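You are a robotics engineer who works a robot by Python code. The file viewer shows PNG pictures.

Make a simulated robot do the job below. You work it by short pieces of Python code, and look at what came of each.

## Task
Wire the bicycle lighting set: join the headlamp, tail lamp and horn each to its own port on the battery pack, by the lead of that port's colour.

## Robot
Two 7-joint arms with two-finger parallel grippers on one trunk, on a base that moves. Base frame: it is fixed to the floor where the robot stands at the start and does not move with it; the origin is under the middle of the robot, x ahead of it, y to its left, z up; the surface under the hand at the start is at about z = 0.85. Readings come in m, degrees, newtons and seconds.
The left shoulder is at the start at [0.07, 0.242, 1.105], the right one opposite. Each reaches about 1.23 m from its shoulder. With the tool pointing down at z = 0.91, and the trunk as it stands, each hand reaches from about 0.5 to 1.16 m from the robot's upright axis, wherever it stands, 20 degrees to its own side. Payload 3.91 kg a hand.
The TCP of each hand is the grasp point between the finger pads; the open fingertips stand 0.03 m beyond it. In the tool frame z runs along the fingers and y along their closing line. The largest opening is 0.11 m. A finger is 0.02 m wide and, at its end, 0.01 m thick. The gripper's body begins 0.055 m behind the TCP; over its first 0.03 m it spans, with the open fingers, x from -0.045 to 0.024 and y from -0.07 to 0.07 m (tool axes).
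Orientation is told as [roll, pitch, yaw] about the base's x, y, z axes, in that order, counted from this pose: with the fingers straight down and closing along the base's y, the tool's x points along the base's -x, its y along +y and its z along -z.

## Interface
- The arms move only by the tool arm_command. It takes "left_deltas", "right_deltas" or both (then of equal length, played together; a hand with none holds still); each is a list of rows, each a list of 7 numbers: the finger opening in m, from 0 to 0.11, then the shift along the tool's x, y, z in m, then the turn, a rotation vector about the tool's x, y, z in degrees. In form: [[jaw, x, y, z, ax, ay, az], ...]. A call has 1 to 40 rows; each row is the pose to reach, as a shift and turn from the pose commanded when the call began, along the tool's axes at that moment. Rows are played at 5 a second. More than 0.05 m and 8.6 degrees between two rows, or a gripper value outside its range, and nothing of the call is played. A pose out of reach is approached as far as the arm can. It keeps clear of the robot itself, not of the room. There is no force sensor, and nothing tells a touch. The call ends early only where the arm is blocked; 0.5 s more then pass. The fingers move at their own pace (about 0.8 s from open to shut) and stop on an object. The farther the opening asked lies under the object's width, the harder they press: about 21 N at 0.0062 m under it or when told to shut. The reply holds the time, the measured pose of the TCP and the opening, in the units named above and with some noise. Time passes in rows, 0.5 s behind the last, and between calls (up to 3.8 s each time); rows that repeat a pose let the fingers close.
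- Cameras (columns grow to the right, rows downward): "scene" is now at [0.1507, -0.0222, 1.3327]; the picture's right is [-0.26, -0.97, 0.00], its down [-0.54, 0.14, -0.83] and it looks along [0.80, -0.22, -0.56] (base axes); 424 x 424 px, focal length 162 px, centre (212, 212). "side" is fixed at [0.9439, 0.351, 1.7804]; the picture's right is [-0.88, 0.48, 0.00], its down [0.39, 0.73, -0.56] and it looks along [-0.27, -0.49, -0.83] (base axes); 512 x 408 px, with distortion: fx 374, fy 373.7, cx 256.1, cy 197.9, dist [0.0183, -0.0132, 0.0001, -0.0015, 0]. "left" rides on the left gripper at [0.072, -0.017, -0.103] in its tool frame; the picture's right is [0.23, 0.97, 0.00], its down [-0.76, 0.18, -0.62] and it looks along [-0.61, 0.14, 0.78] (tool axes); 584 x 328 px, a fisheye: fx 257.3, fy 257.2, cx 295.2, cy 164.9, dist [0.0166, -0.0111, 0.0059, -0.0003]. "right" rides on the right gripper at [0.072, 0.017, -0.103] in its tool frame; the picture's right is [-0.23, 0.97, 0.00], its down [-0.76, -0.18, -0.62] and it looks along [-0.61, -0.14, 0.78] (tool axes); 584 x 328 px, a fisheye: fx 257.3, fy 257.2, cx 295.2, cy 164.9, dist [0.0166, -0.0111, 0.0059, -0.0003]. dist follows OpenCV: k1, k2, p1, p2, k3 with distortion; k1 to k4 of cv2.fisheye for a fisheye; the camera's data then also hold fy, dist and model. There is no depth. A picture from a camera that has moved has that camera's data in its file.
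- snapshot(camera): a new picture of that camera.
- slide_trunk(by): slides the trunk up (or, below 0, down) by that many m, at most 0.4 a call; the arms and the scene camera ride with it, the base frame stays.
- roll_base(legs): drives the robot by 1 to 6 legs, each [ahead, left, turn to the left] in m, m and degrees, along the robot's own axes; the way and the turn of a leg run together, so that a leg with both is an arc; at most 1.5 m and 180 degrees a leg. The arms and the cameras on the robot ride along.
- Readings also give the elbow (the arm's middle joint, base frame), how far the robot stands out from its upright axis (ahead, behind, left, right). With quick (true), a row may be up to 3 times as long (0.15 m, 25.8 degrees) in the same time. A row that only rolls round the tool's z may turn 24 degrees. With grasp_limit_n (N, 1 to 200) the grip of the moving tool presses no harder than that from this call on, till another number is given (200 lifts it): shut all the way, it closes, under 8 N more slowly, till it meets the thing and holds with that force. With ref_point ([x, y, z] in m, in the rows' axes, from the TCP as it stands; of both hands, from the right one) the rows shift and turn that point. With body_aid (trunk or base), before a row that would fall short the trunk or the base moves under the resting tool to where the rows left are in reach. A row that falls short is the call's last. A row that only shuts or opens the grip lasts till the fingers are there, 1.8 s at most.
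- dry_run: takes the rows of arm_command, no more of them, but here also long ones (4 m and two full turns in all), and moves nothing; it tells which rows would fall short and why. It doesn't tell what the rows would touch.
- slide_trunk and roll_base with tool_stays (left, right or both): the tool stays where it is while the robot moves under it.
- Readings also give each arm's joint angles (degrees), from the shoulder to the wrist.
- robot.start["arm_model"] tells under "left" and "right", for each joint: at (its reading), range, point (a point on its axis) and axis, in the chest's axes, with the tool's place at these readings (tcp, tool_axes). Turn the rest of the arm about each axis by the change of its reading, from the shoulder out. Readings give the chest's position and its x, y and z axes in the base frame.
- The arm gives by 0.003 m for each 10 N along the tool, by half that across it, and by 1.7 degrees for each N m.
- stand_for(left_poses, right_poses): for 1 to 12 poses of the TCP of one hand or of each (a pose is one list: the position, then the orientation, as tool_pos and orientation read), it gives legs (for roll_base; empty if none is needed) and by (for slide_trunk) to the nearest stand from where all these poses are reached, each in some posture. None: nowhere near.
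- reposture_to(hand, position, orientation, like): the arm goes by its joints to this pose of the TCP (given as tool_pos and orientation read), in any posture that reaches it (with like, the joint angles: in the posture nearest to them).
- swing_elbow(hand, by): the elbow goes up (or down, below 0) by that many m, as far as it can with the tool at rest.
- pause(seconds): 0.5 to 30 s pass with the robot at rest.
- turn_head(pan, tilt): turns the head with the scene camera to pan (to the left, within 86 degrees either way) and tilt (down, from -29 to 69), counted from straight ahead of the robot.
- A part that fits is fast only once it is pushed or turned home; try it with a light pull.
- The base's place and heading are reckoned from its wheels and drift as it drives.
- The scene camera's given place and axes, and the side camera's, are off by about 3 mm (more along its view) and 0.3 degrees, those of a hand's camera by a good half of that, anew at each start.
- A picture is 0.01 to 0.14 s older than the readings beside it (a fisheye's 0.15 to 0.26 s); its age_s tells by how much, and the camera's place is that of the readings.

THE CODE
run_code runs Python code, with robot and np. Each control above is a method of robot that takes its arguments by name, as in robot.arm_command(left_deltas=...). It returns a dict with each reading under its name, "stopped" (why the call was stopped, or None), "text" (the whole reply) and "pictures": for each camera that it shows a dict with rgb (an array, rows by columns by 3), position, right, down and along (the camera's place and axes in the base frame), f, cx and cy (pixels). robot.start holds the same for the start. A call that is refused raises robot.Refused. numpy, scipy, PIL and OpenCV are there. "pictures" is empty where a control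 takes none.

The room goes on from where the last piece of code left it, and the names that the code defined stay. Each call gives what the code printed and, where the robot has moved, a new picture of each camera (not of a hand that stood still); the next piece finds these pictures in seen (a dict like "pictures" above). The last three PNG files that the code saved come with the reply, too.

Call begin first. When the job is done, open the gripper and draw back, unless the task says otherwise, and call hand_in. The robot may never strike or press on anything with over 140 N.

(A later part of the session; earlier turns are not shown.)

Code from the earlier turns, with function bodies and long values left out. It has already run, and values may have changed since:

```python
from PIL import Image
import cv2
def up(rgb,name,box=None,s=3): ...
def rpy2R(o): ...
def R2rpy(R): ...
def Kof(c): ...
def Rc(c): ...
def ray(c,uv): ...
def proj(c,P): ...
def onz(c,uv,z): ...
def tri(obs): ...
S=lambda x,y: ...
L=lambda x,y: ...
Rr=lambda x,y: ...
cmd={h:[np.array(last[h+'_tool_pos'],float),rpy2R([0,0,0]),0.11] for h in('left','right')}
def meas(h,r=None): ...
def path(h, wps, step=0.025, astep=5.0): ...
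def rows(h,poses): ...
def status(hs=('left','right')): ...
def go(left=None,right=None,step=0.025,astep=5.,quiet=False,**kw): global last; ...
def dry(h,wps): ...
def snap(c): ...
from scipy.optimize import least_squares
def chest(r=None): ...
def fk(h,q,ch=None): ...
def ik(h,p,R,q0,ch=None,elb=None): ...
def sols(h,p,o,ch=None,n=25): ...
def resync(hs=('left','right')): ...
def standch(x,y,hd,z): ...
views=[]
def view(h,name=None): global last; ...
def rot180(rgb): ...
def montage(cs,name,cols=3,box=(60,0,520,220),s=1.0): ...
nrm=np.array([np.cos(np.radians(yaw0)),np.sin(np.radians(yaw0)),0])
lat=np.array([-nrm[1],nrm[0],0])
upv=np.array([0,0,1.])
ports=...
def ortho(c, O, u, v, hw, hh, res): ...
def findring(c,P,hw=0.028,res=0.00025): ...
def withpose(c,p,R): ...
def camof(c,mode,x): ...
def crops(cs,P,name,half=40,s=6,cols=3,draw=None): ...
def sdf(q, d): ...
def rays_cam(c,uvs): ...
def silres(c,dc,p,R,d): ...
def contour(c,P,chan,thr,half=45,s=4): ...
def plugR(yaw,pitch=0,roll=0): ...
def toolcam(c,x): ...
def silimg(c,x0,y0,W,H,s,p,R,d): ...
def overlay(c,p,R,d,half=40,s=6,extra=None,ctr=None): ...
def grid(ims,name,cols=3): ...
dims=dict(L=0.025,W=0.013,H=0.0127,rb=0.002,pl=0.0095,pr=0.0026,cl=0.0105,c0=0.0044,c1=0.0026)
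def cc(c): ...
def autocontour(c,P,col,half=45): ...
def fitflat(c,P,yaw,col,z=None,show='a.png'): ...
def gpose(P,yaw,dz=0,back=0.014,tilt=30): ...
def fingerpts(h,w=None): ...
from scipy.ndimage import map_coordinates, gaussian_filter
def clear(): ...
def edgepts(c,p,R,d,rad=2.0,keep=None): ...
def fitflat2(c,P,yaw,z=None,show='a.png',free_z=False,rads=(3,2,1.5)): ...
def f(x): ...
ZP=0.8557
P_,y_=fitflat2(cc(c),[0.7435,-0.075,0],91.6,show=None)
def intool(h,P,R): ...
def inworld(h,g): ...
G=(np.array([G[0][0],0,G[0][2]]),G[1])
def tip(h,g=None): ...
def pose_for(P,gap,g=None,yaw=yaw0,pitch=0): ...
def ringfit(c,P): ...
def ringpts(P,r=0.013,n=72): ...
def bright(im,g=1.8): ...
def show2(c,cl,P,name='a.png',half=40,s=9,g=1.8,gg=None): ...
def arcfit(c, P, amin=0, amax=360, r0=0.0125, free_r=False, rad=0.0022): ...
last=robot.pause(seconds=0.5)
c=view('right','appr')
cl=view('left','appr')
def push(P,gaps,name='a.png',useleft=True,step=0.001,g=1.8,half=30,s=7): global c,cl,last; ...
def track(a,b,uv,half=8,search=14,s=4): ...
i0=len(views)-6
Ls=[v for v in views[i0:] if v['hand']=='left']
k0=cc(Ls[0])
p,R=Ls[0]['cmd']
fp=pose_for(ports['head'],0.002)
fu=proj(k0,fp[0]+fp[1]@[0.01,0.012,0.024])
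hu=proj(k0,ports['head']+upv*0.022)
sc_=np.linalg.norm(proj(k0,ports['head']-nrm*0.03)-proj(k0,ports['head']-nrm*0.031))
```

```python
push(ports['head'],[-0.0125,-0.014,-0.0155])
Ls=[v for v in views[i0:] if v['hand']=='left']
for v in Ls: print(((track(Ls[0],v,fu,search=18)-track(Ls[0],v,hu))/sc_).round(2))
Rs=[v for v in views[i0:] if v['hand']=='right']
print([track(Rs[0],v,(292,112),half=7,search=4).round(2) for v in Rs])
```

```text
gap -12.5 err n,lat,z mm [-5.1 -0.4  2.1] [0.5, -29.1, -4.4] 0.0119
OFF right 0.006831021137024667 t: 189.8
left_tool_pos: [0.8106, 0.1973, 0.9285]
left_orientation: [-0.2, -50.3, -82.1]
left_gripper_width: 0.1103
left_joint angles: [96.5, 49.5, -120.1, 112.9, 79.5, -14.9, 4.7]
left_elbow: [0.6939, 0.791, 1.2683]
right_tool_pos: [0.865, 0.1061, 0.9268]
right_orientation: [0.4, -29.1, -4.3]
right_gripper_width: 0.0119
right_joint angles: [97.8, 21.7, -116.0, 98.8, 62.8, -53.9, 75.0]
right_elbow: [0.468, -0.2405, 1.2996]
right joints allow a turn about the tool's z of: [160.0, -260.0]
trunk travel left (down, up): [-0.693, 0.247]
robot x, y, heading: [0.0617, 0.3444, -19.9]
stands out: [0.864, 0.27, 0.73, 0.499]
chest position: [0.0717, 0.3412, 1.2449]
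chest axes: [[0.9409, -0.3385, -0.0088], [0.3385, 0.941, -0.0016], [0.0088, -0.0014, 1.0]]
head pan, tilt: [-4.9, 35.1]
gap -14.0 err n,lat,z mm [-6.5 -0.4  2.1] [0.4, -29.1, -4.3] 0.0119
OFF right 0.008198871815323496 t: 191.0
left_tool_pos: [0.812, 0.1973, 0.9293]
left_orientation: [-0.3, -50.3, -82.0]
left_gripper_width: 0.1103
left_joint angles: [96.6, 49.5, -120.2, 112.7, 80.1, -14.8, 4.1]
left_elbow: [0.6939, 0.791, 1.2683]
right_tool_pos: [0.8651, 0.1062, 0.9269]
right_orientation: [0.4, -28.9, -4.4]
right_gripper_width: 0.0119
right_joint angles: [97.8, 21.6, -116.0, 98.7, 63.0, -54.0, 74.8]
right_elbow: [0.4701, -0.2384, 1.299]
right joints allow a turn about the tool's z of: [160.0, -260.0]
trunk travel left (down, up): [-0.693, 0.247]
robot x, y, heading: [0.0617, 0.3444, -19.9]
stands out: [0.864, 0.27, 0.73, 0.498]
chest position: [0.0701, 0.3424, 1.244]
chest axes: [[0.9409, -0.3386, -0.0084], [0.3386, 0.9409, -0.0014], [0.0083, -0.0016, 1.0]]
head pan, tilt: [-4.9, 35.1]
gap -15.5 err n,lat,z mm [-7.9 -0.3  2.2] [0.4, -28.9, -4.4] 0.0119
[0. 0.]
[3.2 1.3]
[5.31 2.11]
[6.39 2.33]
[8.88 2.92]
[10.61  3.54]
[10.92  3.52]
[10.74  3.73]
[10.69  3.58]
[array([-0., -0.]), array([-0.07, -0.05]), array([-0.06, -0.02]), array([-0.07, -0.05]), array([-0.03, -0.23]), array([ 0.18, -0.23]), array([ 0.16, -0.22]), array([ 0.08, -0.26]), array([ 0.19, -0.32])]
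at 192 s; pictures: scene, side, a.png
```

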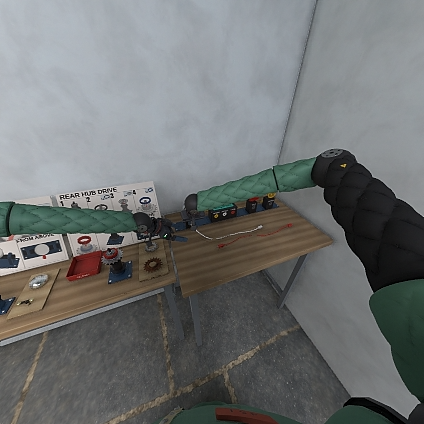

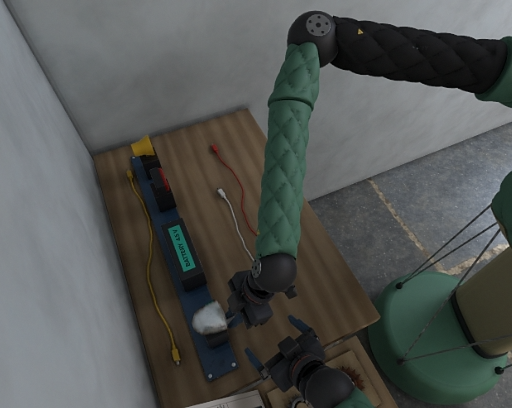

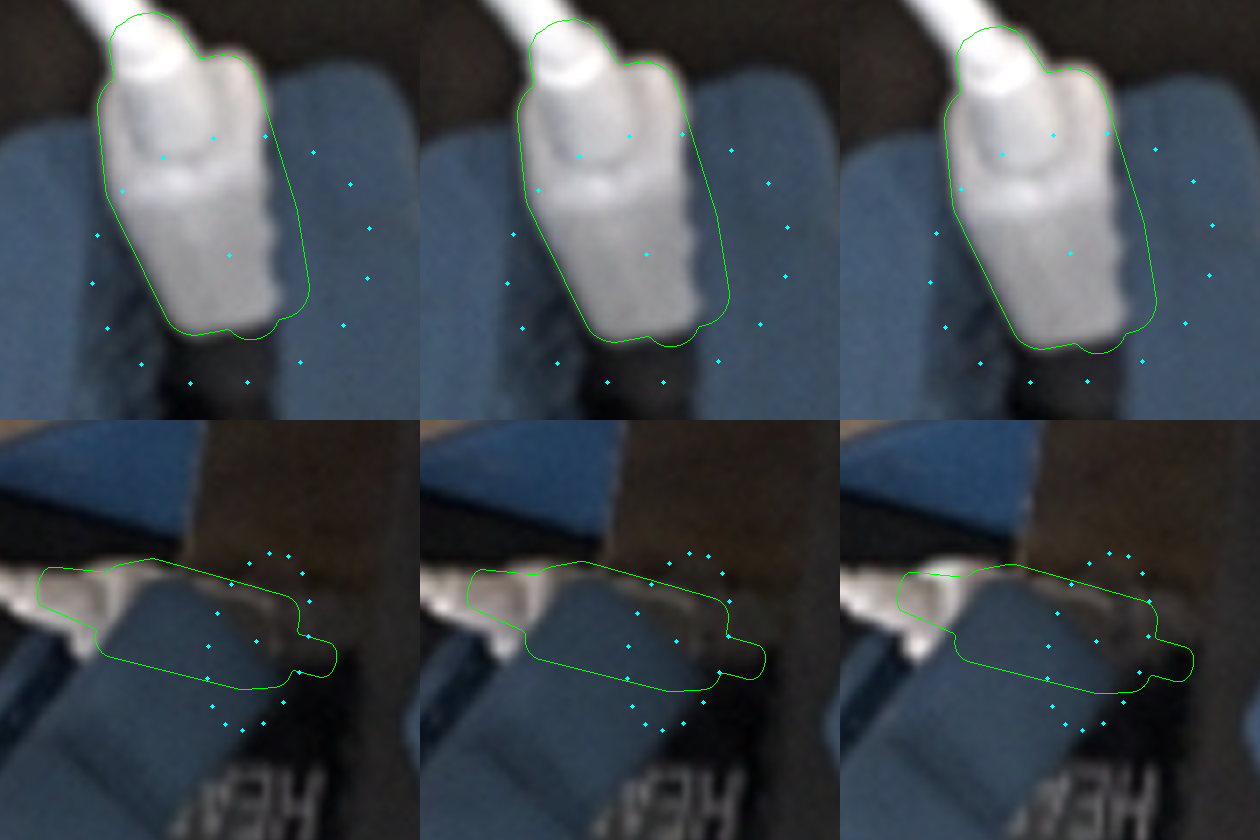

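```python
import re
_go=go
def go(left=None,right=None,step=0.025,astep=5.,quiet=False,**kw):
    global last
    ps={h:path(h,w,step,astep) for h,w in(('left',left),('right',right)) if w}
    n=max(len(v) for v in ps.values())
    for h in ps: ps[h]+= [ps[h][-1]]*(n-len(ps[h]))
    for i in range(0,n,40):
        a={h+'_deltas':rows(h,ps[h][i:i+40]) for h in ps}
        r=robot.arm_command(**a,**kw); last=r
        if r['stopped'] or 'out of reach' in r['text']:
            print('STOPPED',r['stopped'],'\n',r['text'])
            for h in ps:
                p,R=meas(h); cmd[h]=[p,R,ps[h][i][2]]
            return False
        for h in ps: cmd[h]=list(ps[h][i:i+40][-1])
        for h in ps:
            e=np.linalg.norm(meas(h)[0]-cmd[h][0])
            if e>0.009: print('OFF',h,e,r['text'])
    if not quiet: status(list(ps))
    return True
push(ports['head'],[-0.0093,-0.0075,-0.013,-0.0098],s=6)
Ls=[v for v in views[i0:] if v['hand']=='left']
for v in Ls[-5:]: print(((track(Ls[0],v,fu,search=18)-track(Ls[0],v,hu))/sc_).round(2))
```

```text
gap -9.3 err n,lat,z mm [-2.  -0.4  1.9] [0.4, -29.5, -4.5] 0.0119
gap -7.5 err n,lat,z mm [-0.4 -0.5  1.7] [0.5, -29.9, -4.3] 0.0119
gap -13.0 err n,lat,z mm [-5.5 -0.   2. ] [0.1, -29.2, -4.5] 0.0119
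gap -9.8 err n,lat,z mm [-2.5 -0.2  1.8] [0.1, -29.5, -4.5] 0.0119
[10.69  3.58]
[10.63  3.65]
[10.85  3.19]
[10.87  3.52]
[10.79  3.6 ]
at 198 s; pictures: scene, side, a.png
```

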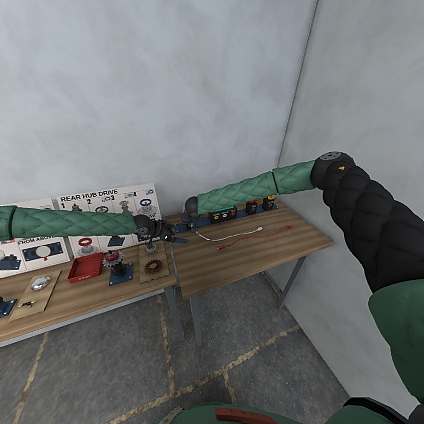

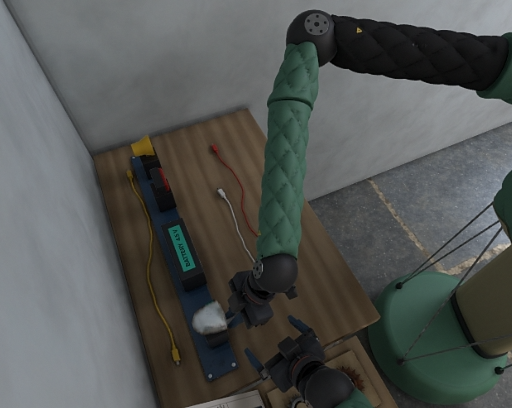

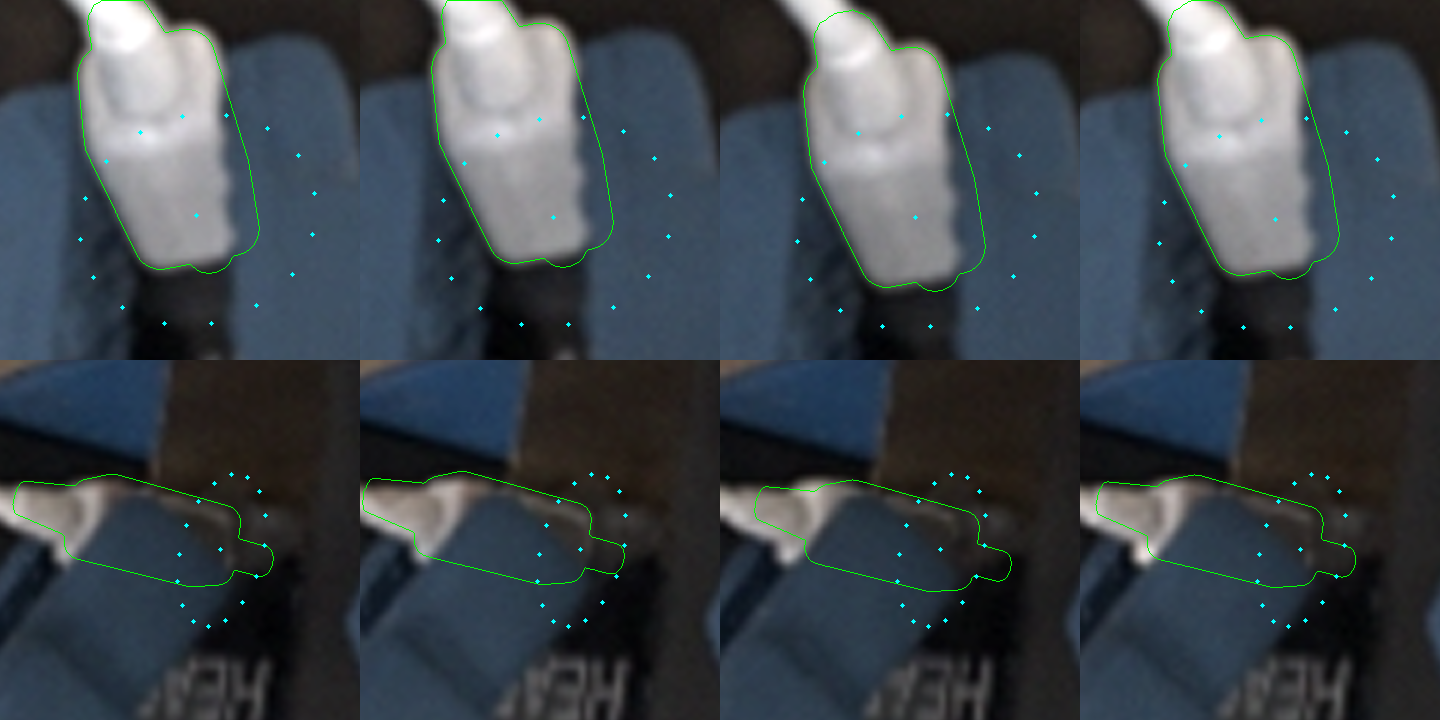

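```python
def release(P,name='a.png',useleft=True):
    global last,c,cl
    go(right=[(None,None,0.032)]*3,quiet=True)
    p,R,_=cmd['right']
    go(right=[(p-R[:,2]*0.025,None)],step=0.006,quiet=True)
    go(right=[(p-R[:,2]*0.03-nrm*0.005+upv*0.01,None,0.07)],step=0.01); last=robot.pause(seconds=1)
    c=view('right','rel'); cl=view('left','rel') if useleft else None
    ims=[]
    for k in(c,cl):
        if k is None: continue
        k=cc(k); k['rgb']=bright(k['rgb'],1.6)
        ims.append(overlay(k,P-nrm*dims['L']/2,None,dims,half=40,s=9)[0])
    grid(ims,name,len(ims))
release(ports['head'])
```

```text
right [0.8467, 0.1067, 0.9621] [-0.1, -29.4, -4.3] w 0.0699 | cmd [0.8474 0.1079 0.9606] [  0.  -30.   -4.4] | elb [0.4564, -0.2492, 1.324] q [99.7, 23.2, -115.2, 102.7, 62.7, -56.3, 76.6]
at 202 s; pictures: scene, right, side, a.png
```

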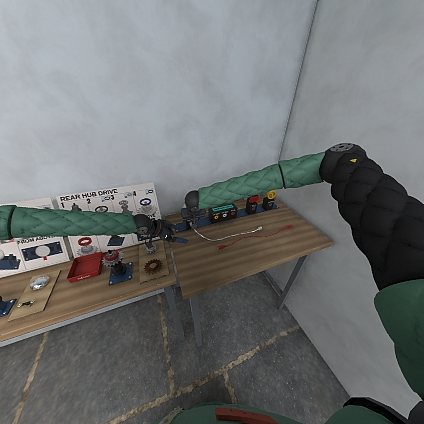

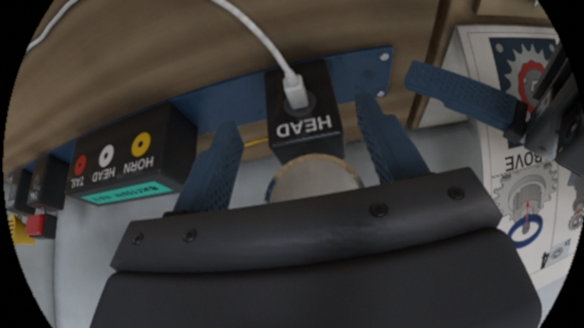

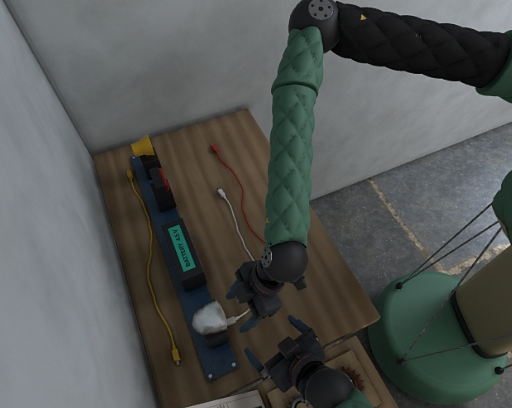

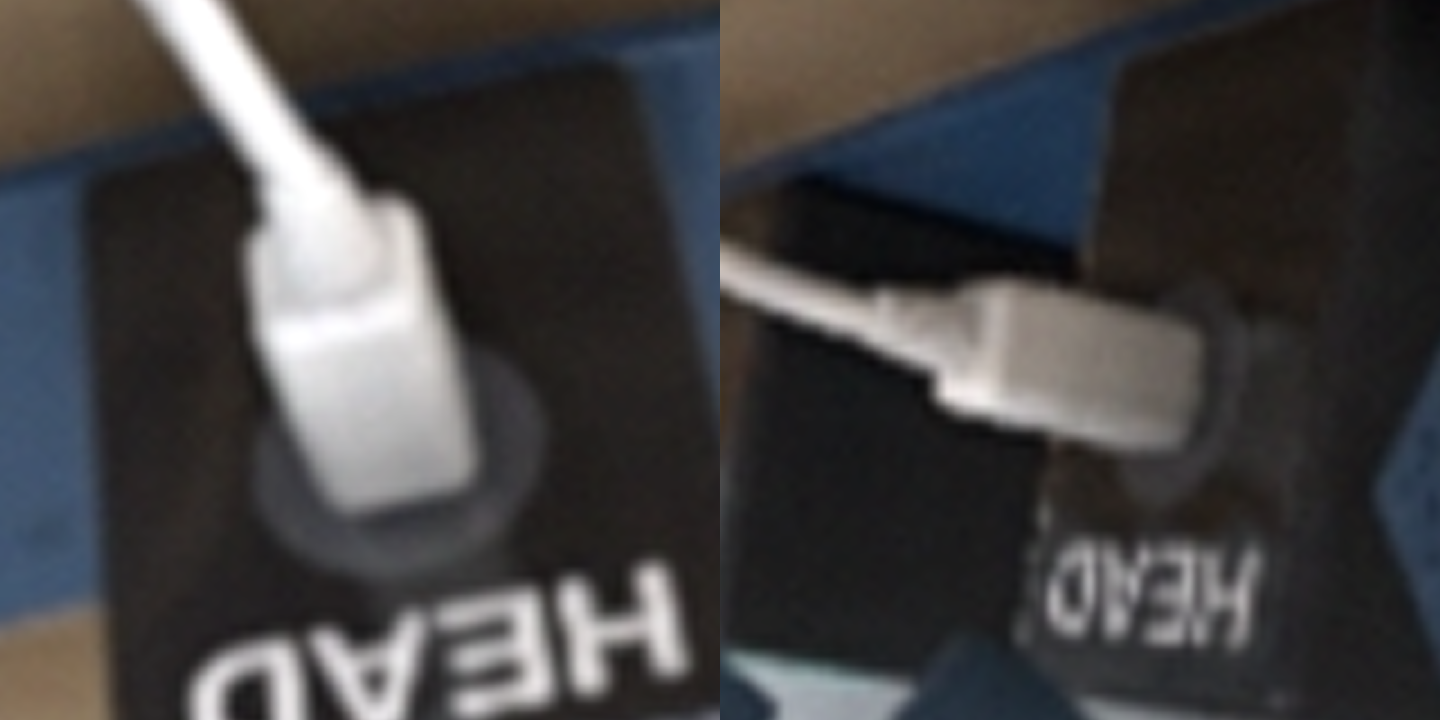

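```python
sd=seen['side']; up(sd['rgb'],'b.png',(150,120,330,340),4)
Pa=onz(sd,(221,192),0.858); Pb=onz(sd,(231,208),0.853); print(Pa,Pb,np.degrees(np.arctan2(*(Pa-Pb)[[1,0]])))
go(left=[((0.80,0.21,1.0),None),((0.79,0.22,1.08),[0,-45,-82])],step=0.015); clear()
w=[((0.80,0.09,0.97),None),((0.77,-0.1,0.97),[0,-30,-50]),((Pa[0]+0.003,Pa[1]+0.005,0.93),[0,-20,-90])]
dry('right',w); go(right=w); clear(); last=robot.pause(seconds=0.5)
c=view('right','wR'); up(c['rgb'],'a.png',(200,0,400,180),5)
```

```text
[ 0.7295 -0.266   0.858 ] [ 0.7272 -0.2035  0.853 ] -87.91458992814744
left [0.7895, 0.2198, 1.0778] [0.0, -45.2, -82.1] w 0.1103 | cmd [0.79 0.22 1.08] [  0. -45. -82.] | elb [0.6651, 0.83, 1.3489] q [107.4, 54.1, -115.7, 120.1, 90.9, -29.7, 2.3]
left forearm to stand 0.175; right elbow to wall 0.256
every row is in reach
right [0.7315, -0.2629, 0.9311] [-0.4, -19.9, -90.0] w 0.0699 | cmd [ 0.7325 -0.261   0.93  ] [  0. -20. -90.] | elb [0.2947, -0.3834, 1.2946] q [97.9, 46.0, -116.1, 96.3, 75.7, -79.6, 123.7]
left forearm to stand 0.175; right elbow to wall 0.109
at 211 s; pictures: scene, right, left, side, b.png, a.png
```

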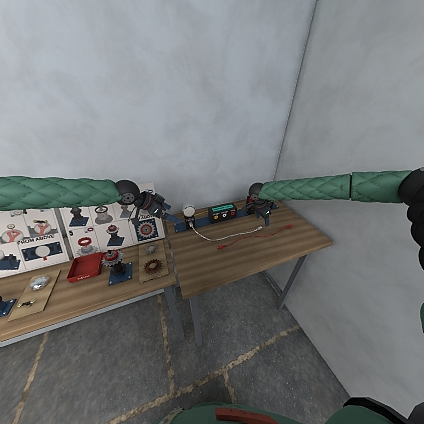

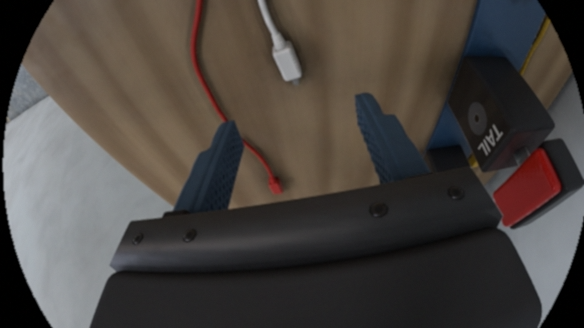

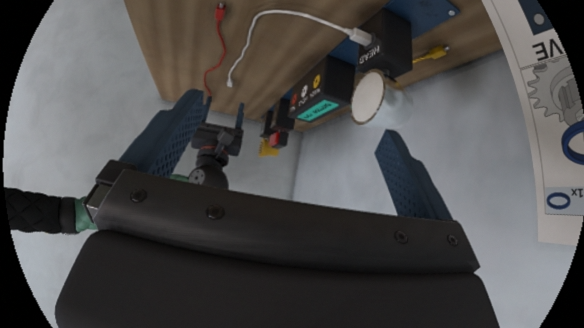

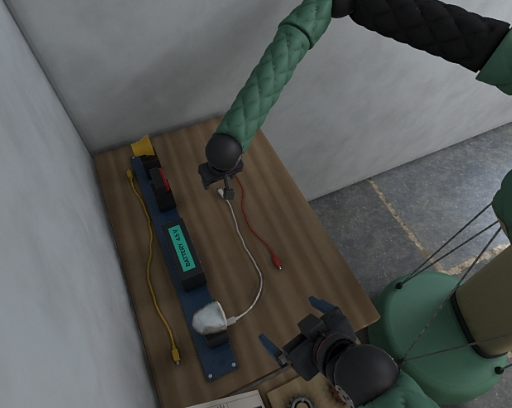

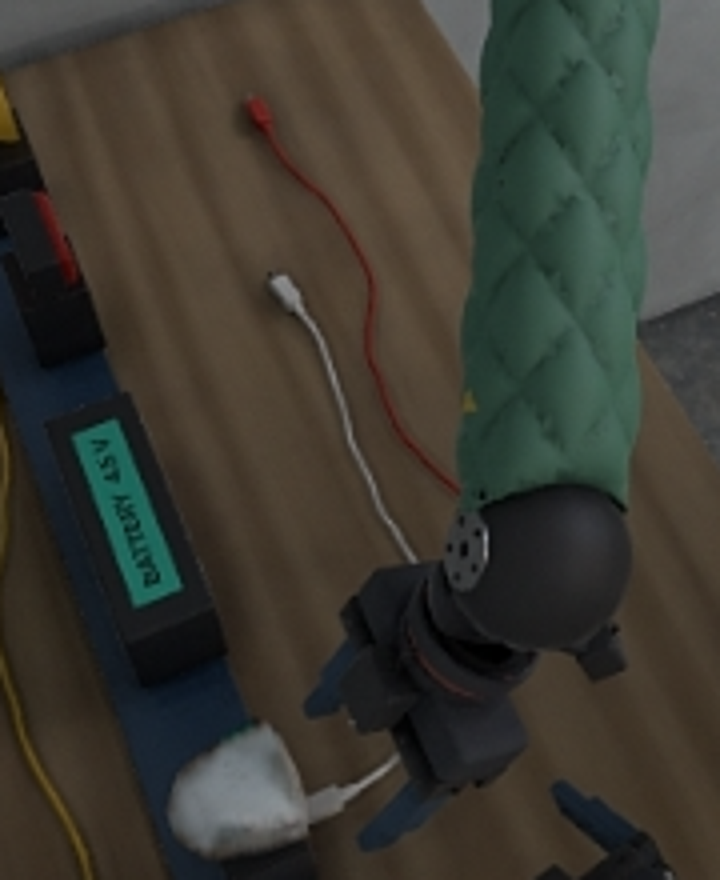

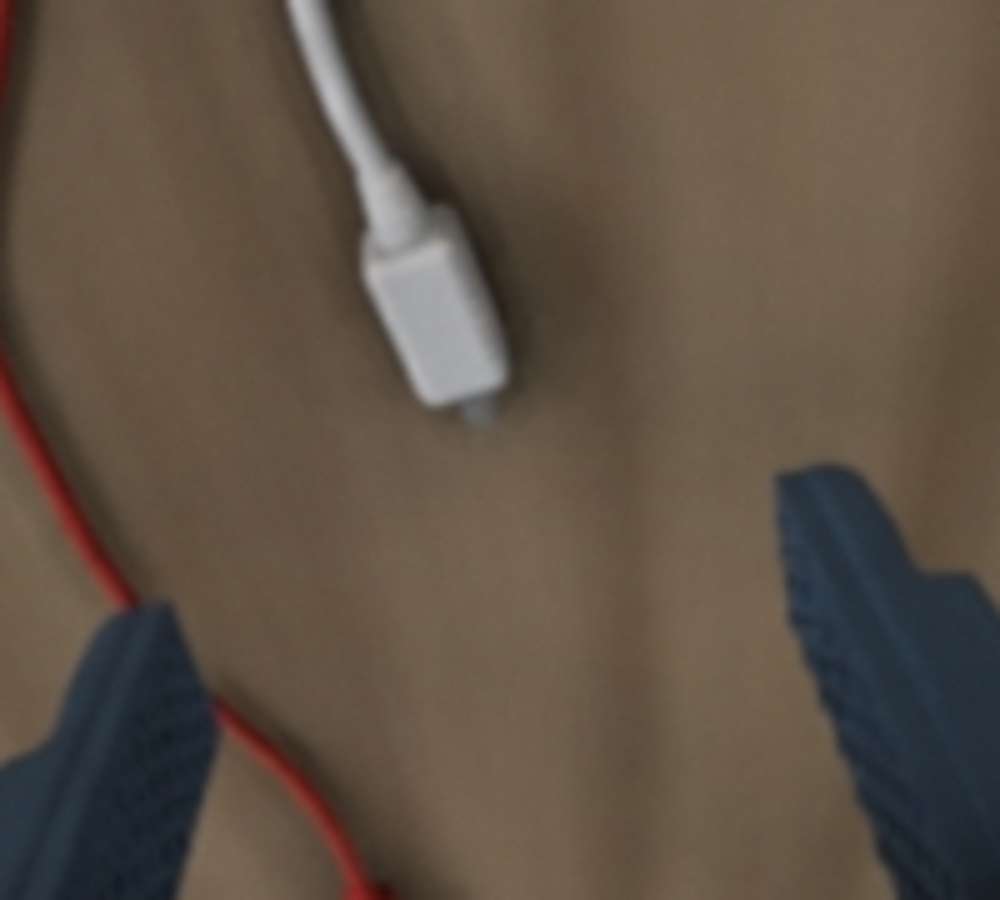

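```python
def initfit(c,uv,yaw):
    P=onz(c,uv,ZP+0.001)
    best=None
    return fitflat2(c,P,yaw,show=None,rads=(5,4,3,2,1.5))
def approach(P,yaw,jaw=0.032,name='a.png',tilt=30):
    global last,c,P_,y_
    ims=[]
    p,o=gpose(P,yaw,0.015,tilt=tilt)
    go(right=[(p+[0,0,0.012],o,jaw+0.008),(p,o)],quiet=True,step=0.015); last=robot.pause(seconds=0.5)
    c=view('right','pre'); P_,y_=fitflat2(cc(c),P,yaw,show=None,rads=(4,3,2,1.5))
    ims.append(overlay(cc(c),P_,plugR(y_),dims,half=50,s=7,extra=fingerpts('right'))[0])
    p,o=gpose(P_,y_,0.0,tilt=tilt)
    go(right=[(p,o,jaw)],step=0.005); last=robot.pause(seconds=0.5)
    c=view('right','at'); P_,y_=fitflat2(cc(c),P_,y_,show=None); fitflat2(cc(c),P_,y_,show=None,free_z=True,rads=(1.5,1.5))
    ims.append(overlay(cc(c),P_,plugR(y_),dims,half=50,s=7,extra=fingerpts('right'))[0]); grid(ims,name,2)
    print('in tool',intool('right',P_,plugR(y_))[0],'yaw diff',round(y_-R2rpy(cmd['right'][1])[2],1))
G1=G
P_,y_=initfit(cc(c),(200+437/5,310/5),-85)
approach(P_,y_)
```

```text
fit [ 0.7323 -0.26    0.8557] -85.0 n 115 rms mm 0.18
fit [ 0.7335 -0.2592  0.8557] -84.9 n 99 rms mm 0.16
right [0.7309, -0.2457, 0.8813] [-0.3, -29.8, -84.8] w 0.032 | cmd [ 0.7323 -0.2453  0.881 ] [  0.  -30.  -84.9] | elb [0.3269, -0.371, 1.2808] q [96.4, 42.3, -120.9, 98.1, 64.9, -79.9, 128.1]
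fit [ 0.7336 -0.2594  0.8557] -84.6 n 100 rms mm 0.21
fit [ 0.7337 -0.2574  0.8571] -84.9 n 102 rms mm 0.19
in tool [0.0003 0.     0.029 ] yaw diff 0.3
at 215 s; pictures: scene, right, side, a.png
```

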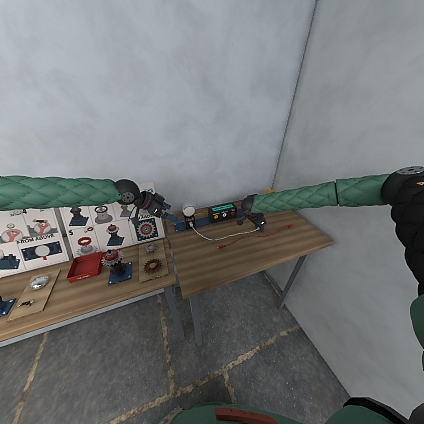

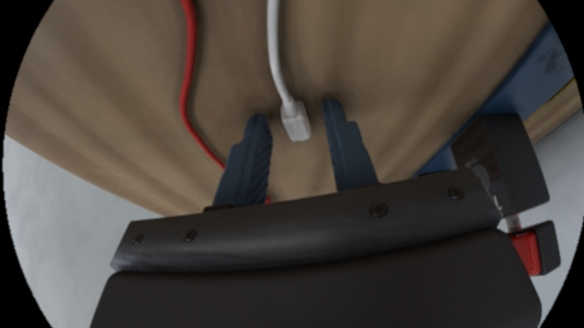

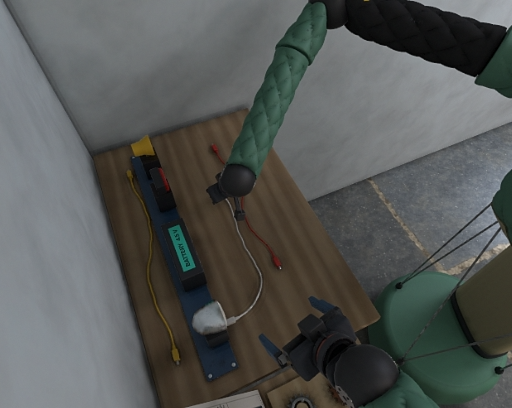

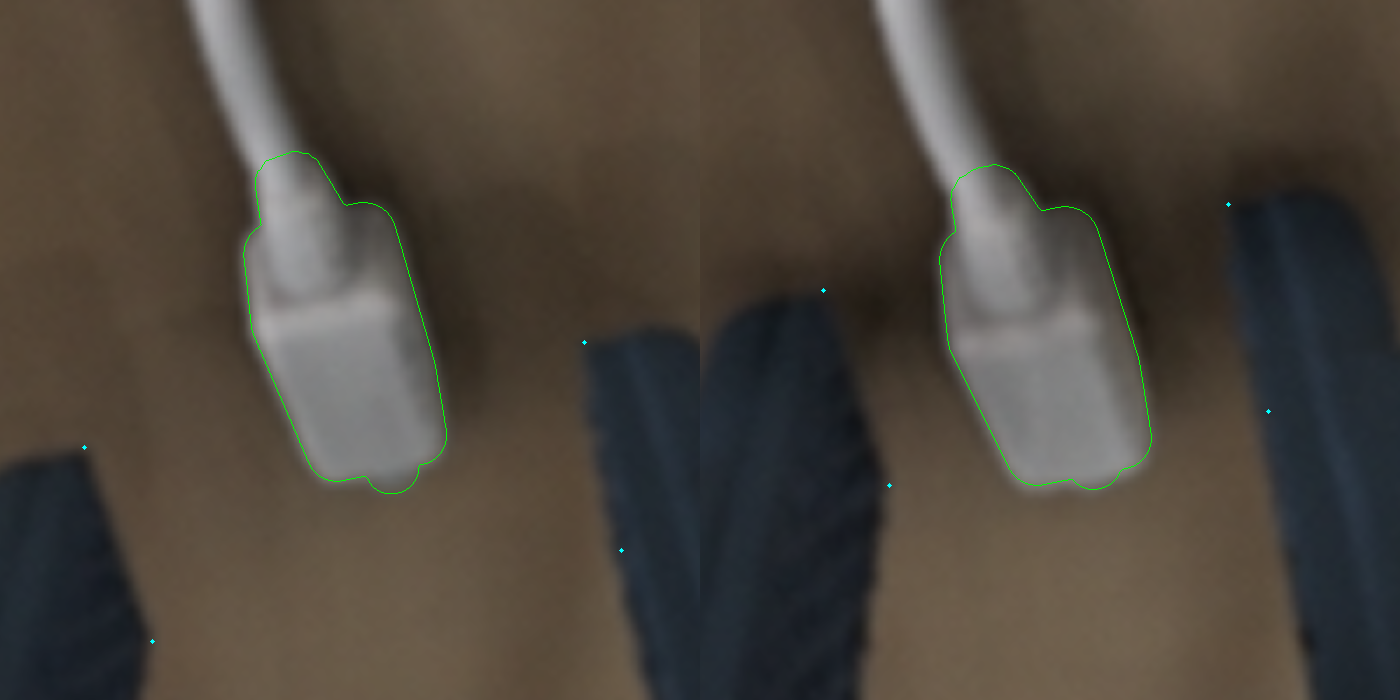

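```python
def grasp(name='b.png'):
    global last,G,c
    g=intool('right',P_,plugR(y_)); tilt=-R2rpy(cmd['right'][1])[1]
    G=(np.array([g[0][0],0,g[0][2]]),rpy2R([0,-tilt,0]).T)
    go(right=[(None,None,0.017)],quiet=True); go(right=[(None,None,0.0)]*3,quiet=True)
    go(right=[(cmd['right'][0]+[0,0,0.043],None)],step=0.01); last=robot.pause(seconds=0.5)
    c=view('right','lifted'); k=cc(c); k['rgb']=bright(k['rgb'],1.4)
    Image.fromarray(overlay(k,*inworld('right',G),dims,half=35,s=9)[0]).save(name)
grasp()
p,R=pose_for(ports['bw'],0.03)
go(right=[((0.755,-0.17,0.926),[0,-30,-50]),(p-nrm*0.025,R),(p,R)],step=0.012,astep=4)
go(left=[((0.785,0.08,1.06),[0,-48,-82]),((0.795,0.0,0.99),[0,-50,-80]),((0.797,-0.005,0.94),[0,-50,-80])],step=0.02); clear()
last=robot.pause(seconds=0.5)
c=view('right','appr'); cl=view('left','appr'); show2(c,cl,ports['bw'],g=1.4)
arcfit(cc(c),ports['bw'],115,245,r0=0.0127)
```

```text
right [0.7304, -0.2462, 0.9248] [-0.5, -29.6, -84.9] w 0.0118 | cmd [ 0.7323 -0.2453  0.924 ] [  0.  -30.  -84.9] | elb [0.3173, -0.3738, 1.3011] q [99.4, 43.3, -120.0, 99.7, 67.0, -82.2, 126.6]
right [0.8112, -0.1003, 0.9247] [0.0, -29.7, -4.5] w 0.0118 | cmd [ 0.8135 -0.0998  0.9239] [  0.  -30.   -4.4] | elb [0.3459, -0.3525, 1.3174] q [101.3, 39.4, -122.4, 103.2, 63.1, -45.6, 63.1]
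left [0.7963, -0.0054, 0.9391] [0.2, -50.1, -80.2] w 0.1103 | cmd [ 0.797 -0.005  0.94 ] [ -0. -50. -80.] | elb [0.7464, 0.6103, 1.2391] q [89.8, 30.3, -110.1, 102.5, 58.1, -23.0, 33.0]
left forearm to stand 0.111; right elbow to wall 0.143
arc d lat,z,r mm [ 1.73  1.12 12.7 ] n 33 med 0.01
at 229 s; pictures: scene, right, left, side, b.png, a.png
```

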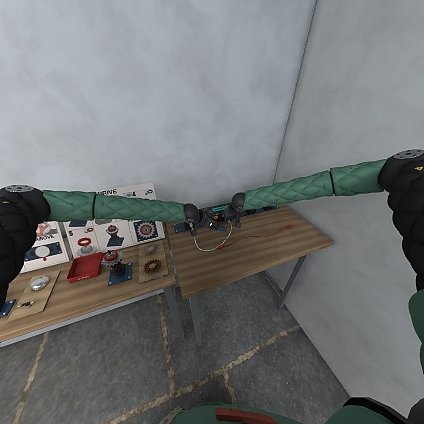

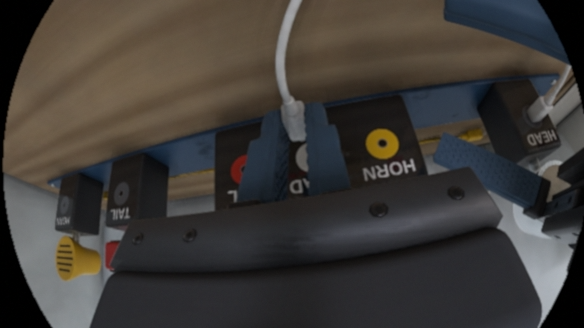

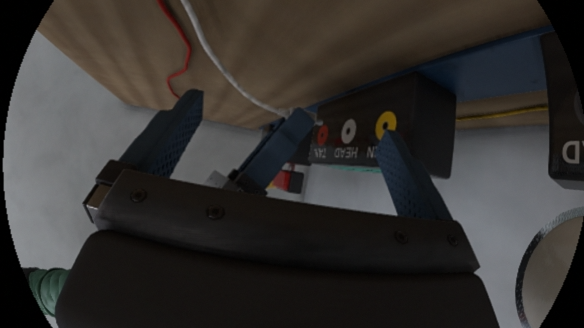

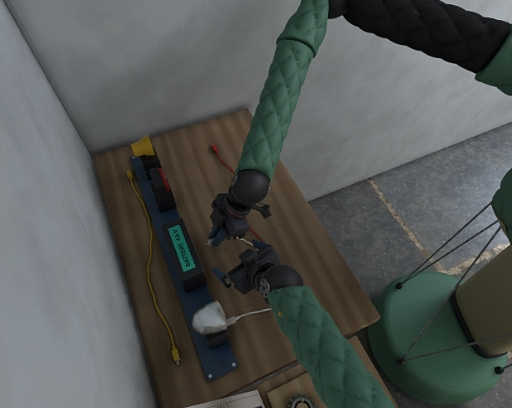

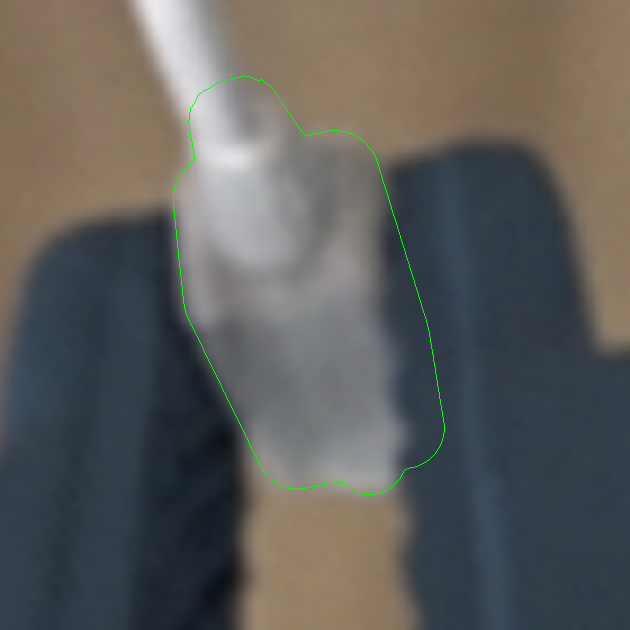

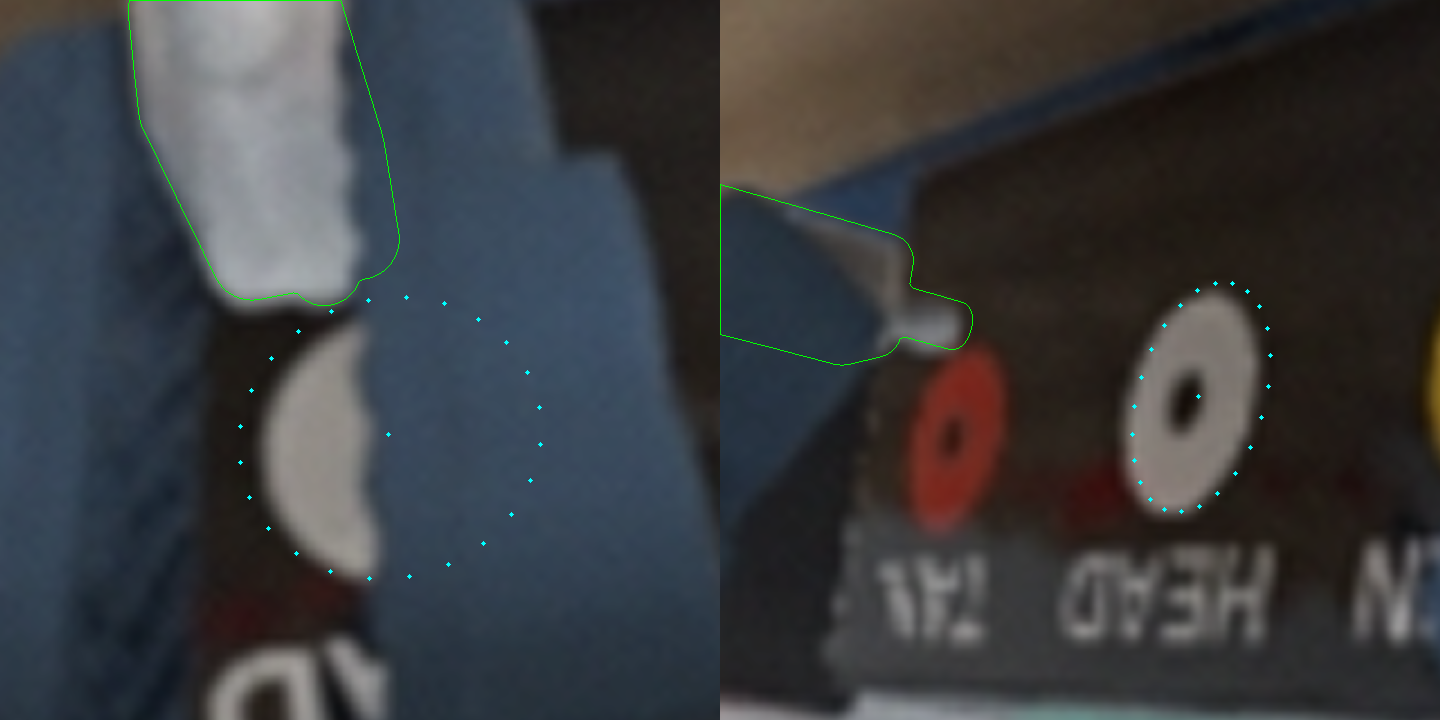

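```python
Pm={n:ports[n].copy() for n in ports}
arcfit(cc(c),Pm['by'],r0=0.0127,free_r=True)
Pt=ports['bw']+lat*0.0017+upv*0.0005-nrm*0.0003
p,R=pose_for(Pt,0.011)
go(right=[(p,R)],step=0.004); last=robot.pause(seconds=0.5)
c=view('right','appr'); cl=view('left','appr'); show2(c,cl,Pt,half=30,s=12,g=1.5)
arcfit(cc(c),Pt,105,180,r0=0.0127)
arcfit(cc(c),Pt+lat*0.055,r0=0.0127,free_r=True)
```

```text
arc d lat,z,r mm [ 1.87  1.06 12.7 ] n 90 med 0.09
right [0.829, -0.1012, 0.9254] [0.1, -29.7, -4.5] w 0.0118 | cmd [ 0.8323 -0.0995  0.9244] [  0.  -30.   -4.4] | elb [0.3542, -0.347, 1.3182] q [101.0, 37.8, -122.5, 100.7, 64.3, -44.8, 62.2]
arc d lat,z,r mm [-0.5   0.21 12.7 ] n 19 med 0.09
arc d lat,z,r mm [-1.05 -0.24 12.67] n 90 med 0.09
at 231 s; pictures: scene, right, side, a.png
```

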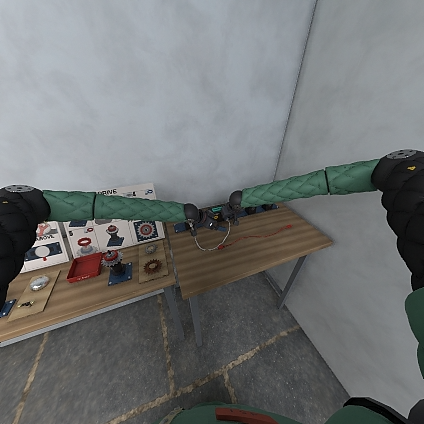

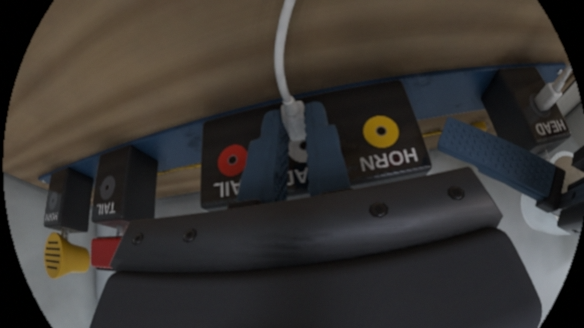

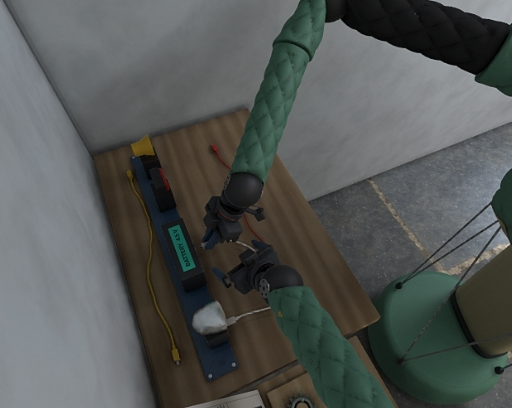

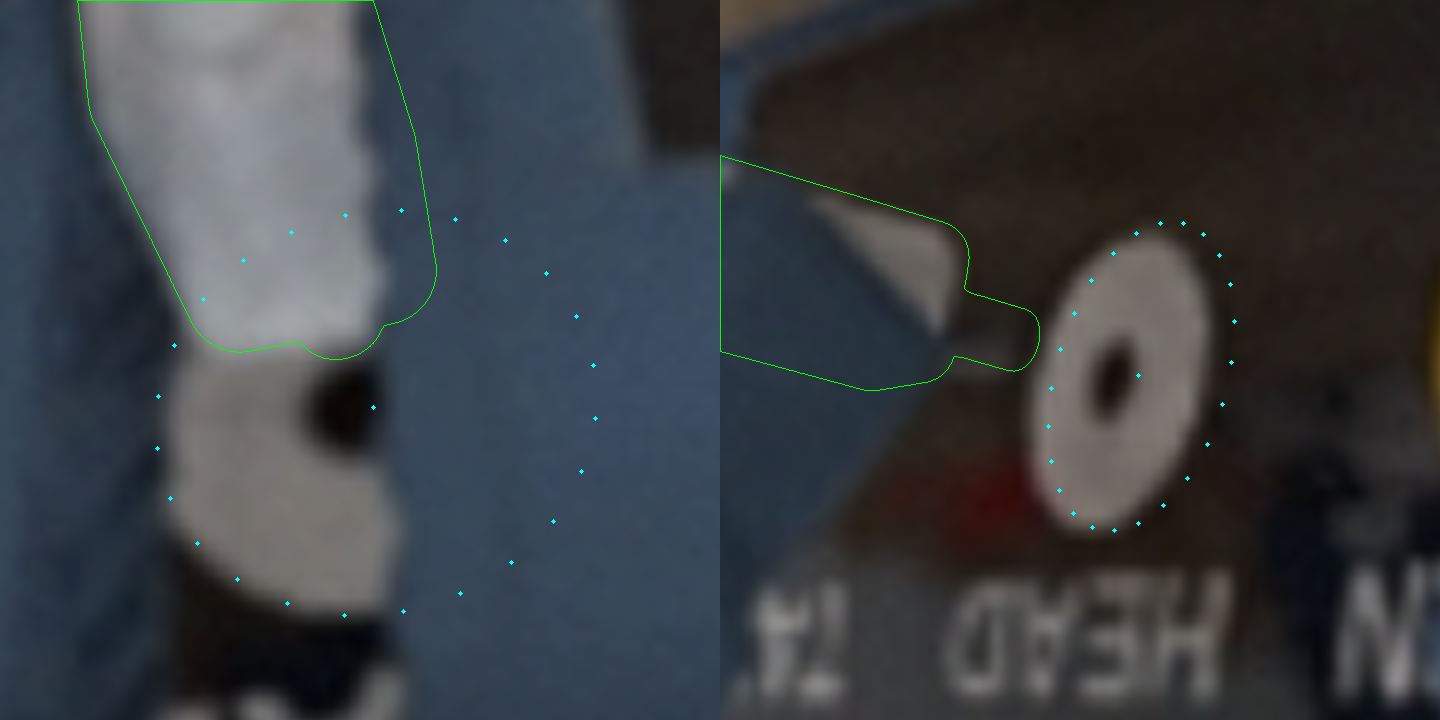

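```python
def insert(P,gaps,start=False,name='a.png',g=1.5):
    global last,c,cl,INS
    ims=[];ims2=[]
    for gap in gaps:
        p,R=pose_for(P,gap); ok=go(right=[(p,R)],step=0.001,quiet=True); last=robot.pause(seconds=0.5)
        c=view('right','push'); cl=view('left','push')
        if start:
            k0=cc(cl); ax=proj(k0,P-nrm*0.02)-proj(k0,P-nrm*0.021)
            INS=dict(c=c,cl=cl,gap=gap,fu=proj(k0,p+R@[0.01,0.012,0.024]),hu=proj(k0,P+upv*0.022+lat*0.008),ax=ax,e=meas('right')[0]-cmd['right'][0]); start=False
        d=track(INS['cl'],cl,INS['fu'],search=20)-track(INS['cl'],cl,INS['hu'],search=5); ax=INS['ax']
        trav=d@ax/(ax@ax); cross=(d[1]*ax[0]-d[0]*ax[1])/(ax@ax); depth=trav-INS['gap']*1000; lag=-gap*1000-depth
        e=meas('right')[0]-cmd['right'][0]-INS['e']
        print('cmd depth %.1f  seen %.1f  lag %.1f  up %.1f'%(-gap*1000,depth,lag,cross),'| reading',(np.array([e@nrm,e@lat,e[2]])*1000).round(1),last['right_orientation'],'slip px',track(INS['c'],c,(292,112),half=7,search=4).round(1))
        for k,L_ in((c,ims),(cl,ims2)):
            k=cc(k); k['rgb']=bright(k['rgb'],g); L_.append(overlay(k,P,None,dims,half=30,s=5,ctr=P-nrm*0.01)[0])
        if not ok or (lag>4 and depth<7.5): print('halt'); break
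    grid(ims[-5:]+ims2[-5:],name,len(ims[-5:]))
Pt=Pt-lat*0.0007-upv*0.0001-nrm*0.0004
insert(Pt,[0.003,-0.002,-0.005,-0.008,-0.011,-0.013,-0.015],start=True)
```

```text
cmd depth -3.0  seen -3.0  lag 0.0  up 0.0 | reading [0. 0. 0.] [0.1, -29.7, -4.5] slip px [-0.  0.]
cmd depth 2.0  seen 1.3  lag 0.7  up 0.2 | reading [-1.1 -0.8  0.7] [0.1, -29.6, -4.5] slip px [-0.2 -0. ]
cmd depth 5.0  seen 3.5  lag 1.5  up -0.1 | reading [-1.2  0.8 -0.6] [0.1, -29.6, -4.5] slip px [-0.1 -0.1]
cmd depth 8.0  seen 4.8  lag 3.2  up 0.7 | reading [-4.3  0.1  0. ] [0.1, -29.3, -4.5] slip px [-0.2 -0. ]
cmd depth 11.0  seen 8.9  lag 2.1  up 0.2 | reading [-2.6  0.3  1.1] [0.1, -29.3, -4.5] slip px [-0.1  0. ]
cmd depth 13.0  seen 9.7  lag 3.3  up 0.4 | reading [-4.7  0.5  0.3] [0.1, -29.2, -4.5] slip px [-0.2 -0. ]
cmd depth 15.0  seen 9.7  lag 5.3  up 0.8 | reading [-6.5  0.5  0.4] [0.0, -29.1, -4.5] slip px [-0.1 -0.1]
at 241 s; pictures: scene, right, side, a.png
```

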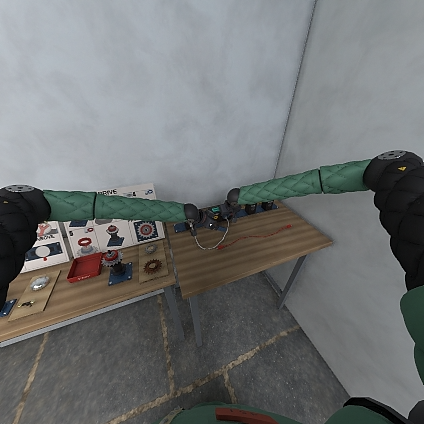

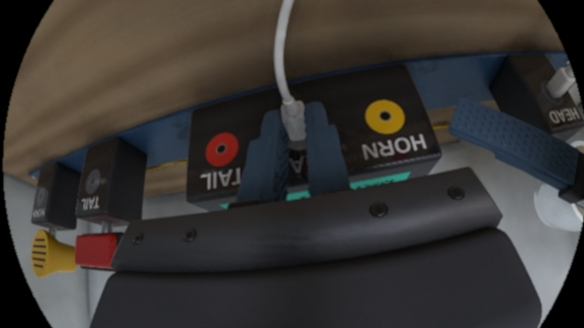

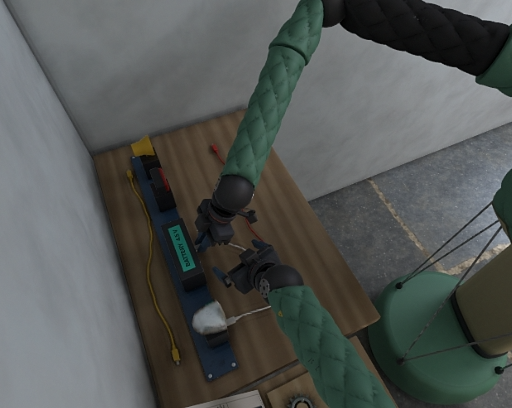

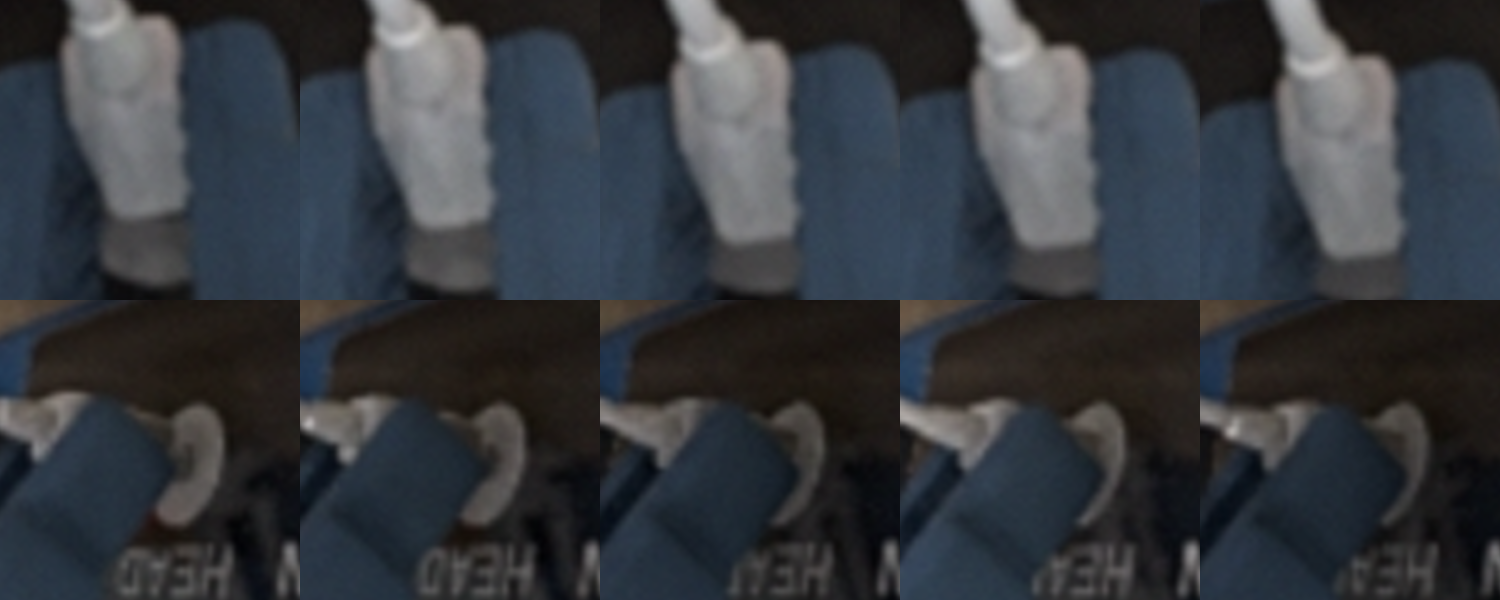

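```python
insert(Pt,[-0.0078,-0.0135,-0.0102],name='b.png')
release(Pt)
```

```text
cmd depth 7.8  seen 9.6  lag -1.8  up 0.4 | reading [ 0.3  0.5 -0.1] [0.0, -29.9, -4.4] slip px [-0.2 -0.2]
cmd depth 13.5  seen 9.6  lag 3.9  up 0.6 | reading [-5.1  0.4  0.4] [0.1, -29.2, -4.4] slip px [-0.2 -0. ]
cmd depth 10.2  seen 9.6  lag 0.6  up 0.6 | reading [-2.   0.5  0.1] [0.1, -29.7, -4.5] slip px [-0.1 -0.1]
right [0.831, -0.103, 0.9613] [0.3, -29.6, -4.5] w 0.0701 | cmd [ 0.833  -0.1003  0.9602] [  0.  -30.   -4.4] | elb [0.3478, -0.3485, 1.3363] q [103.8, 38.4, -121.8, 101.5, 68.3, -46.2, 59.6]
at 251 s; pictures: scene, right, side, b.png, a.png
```

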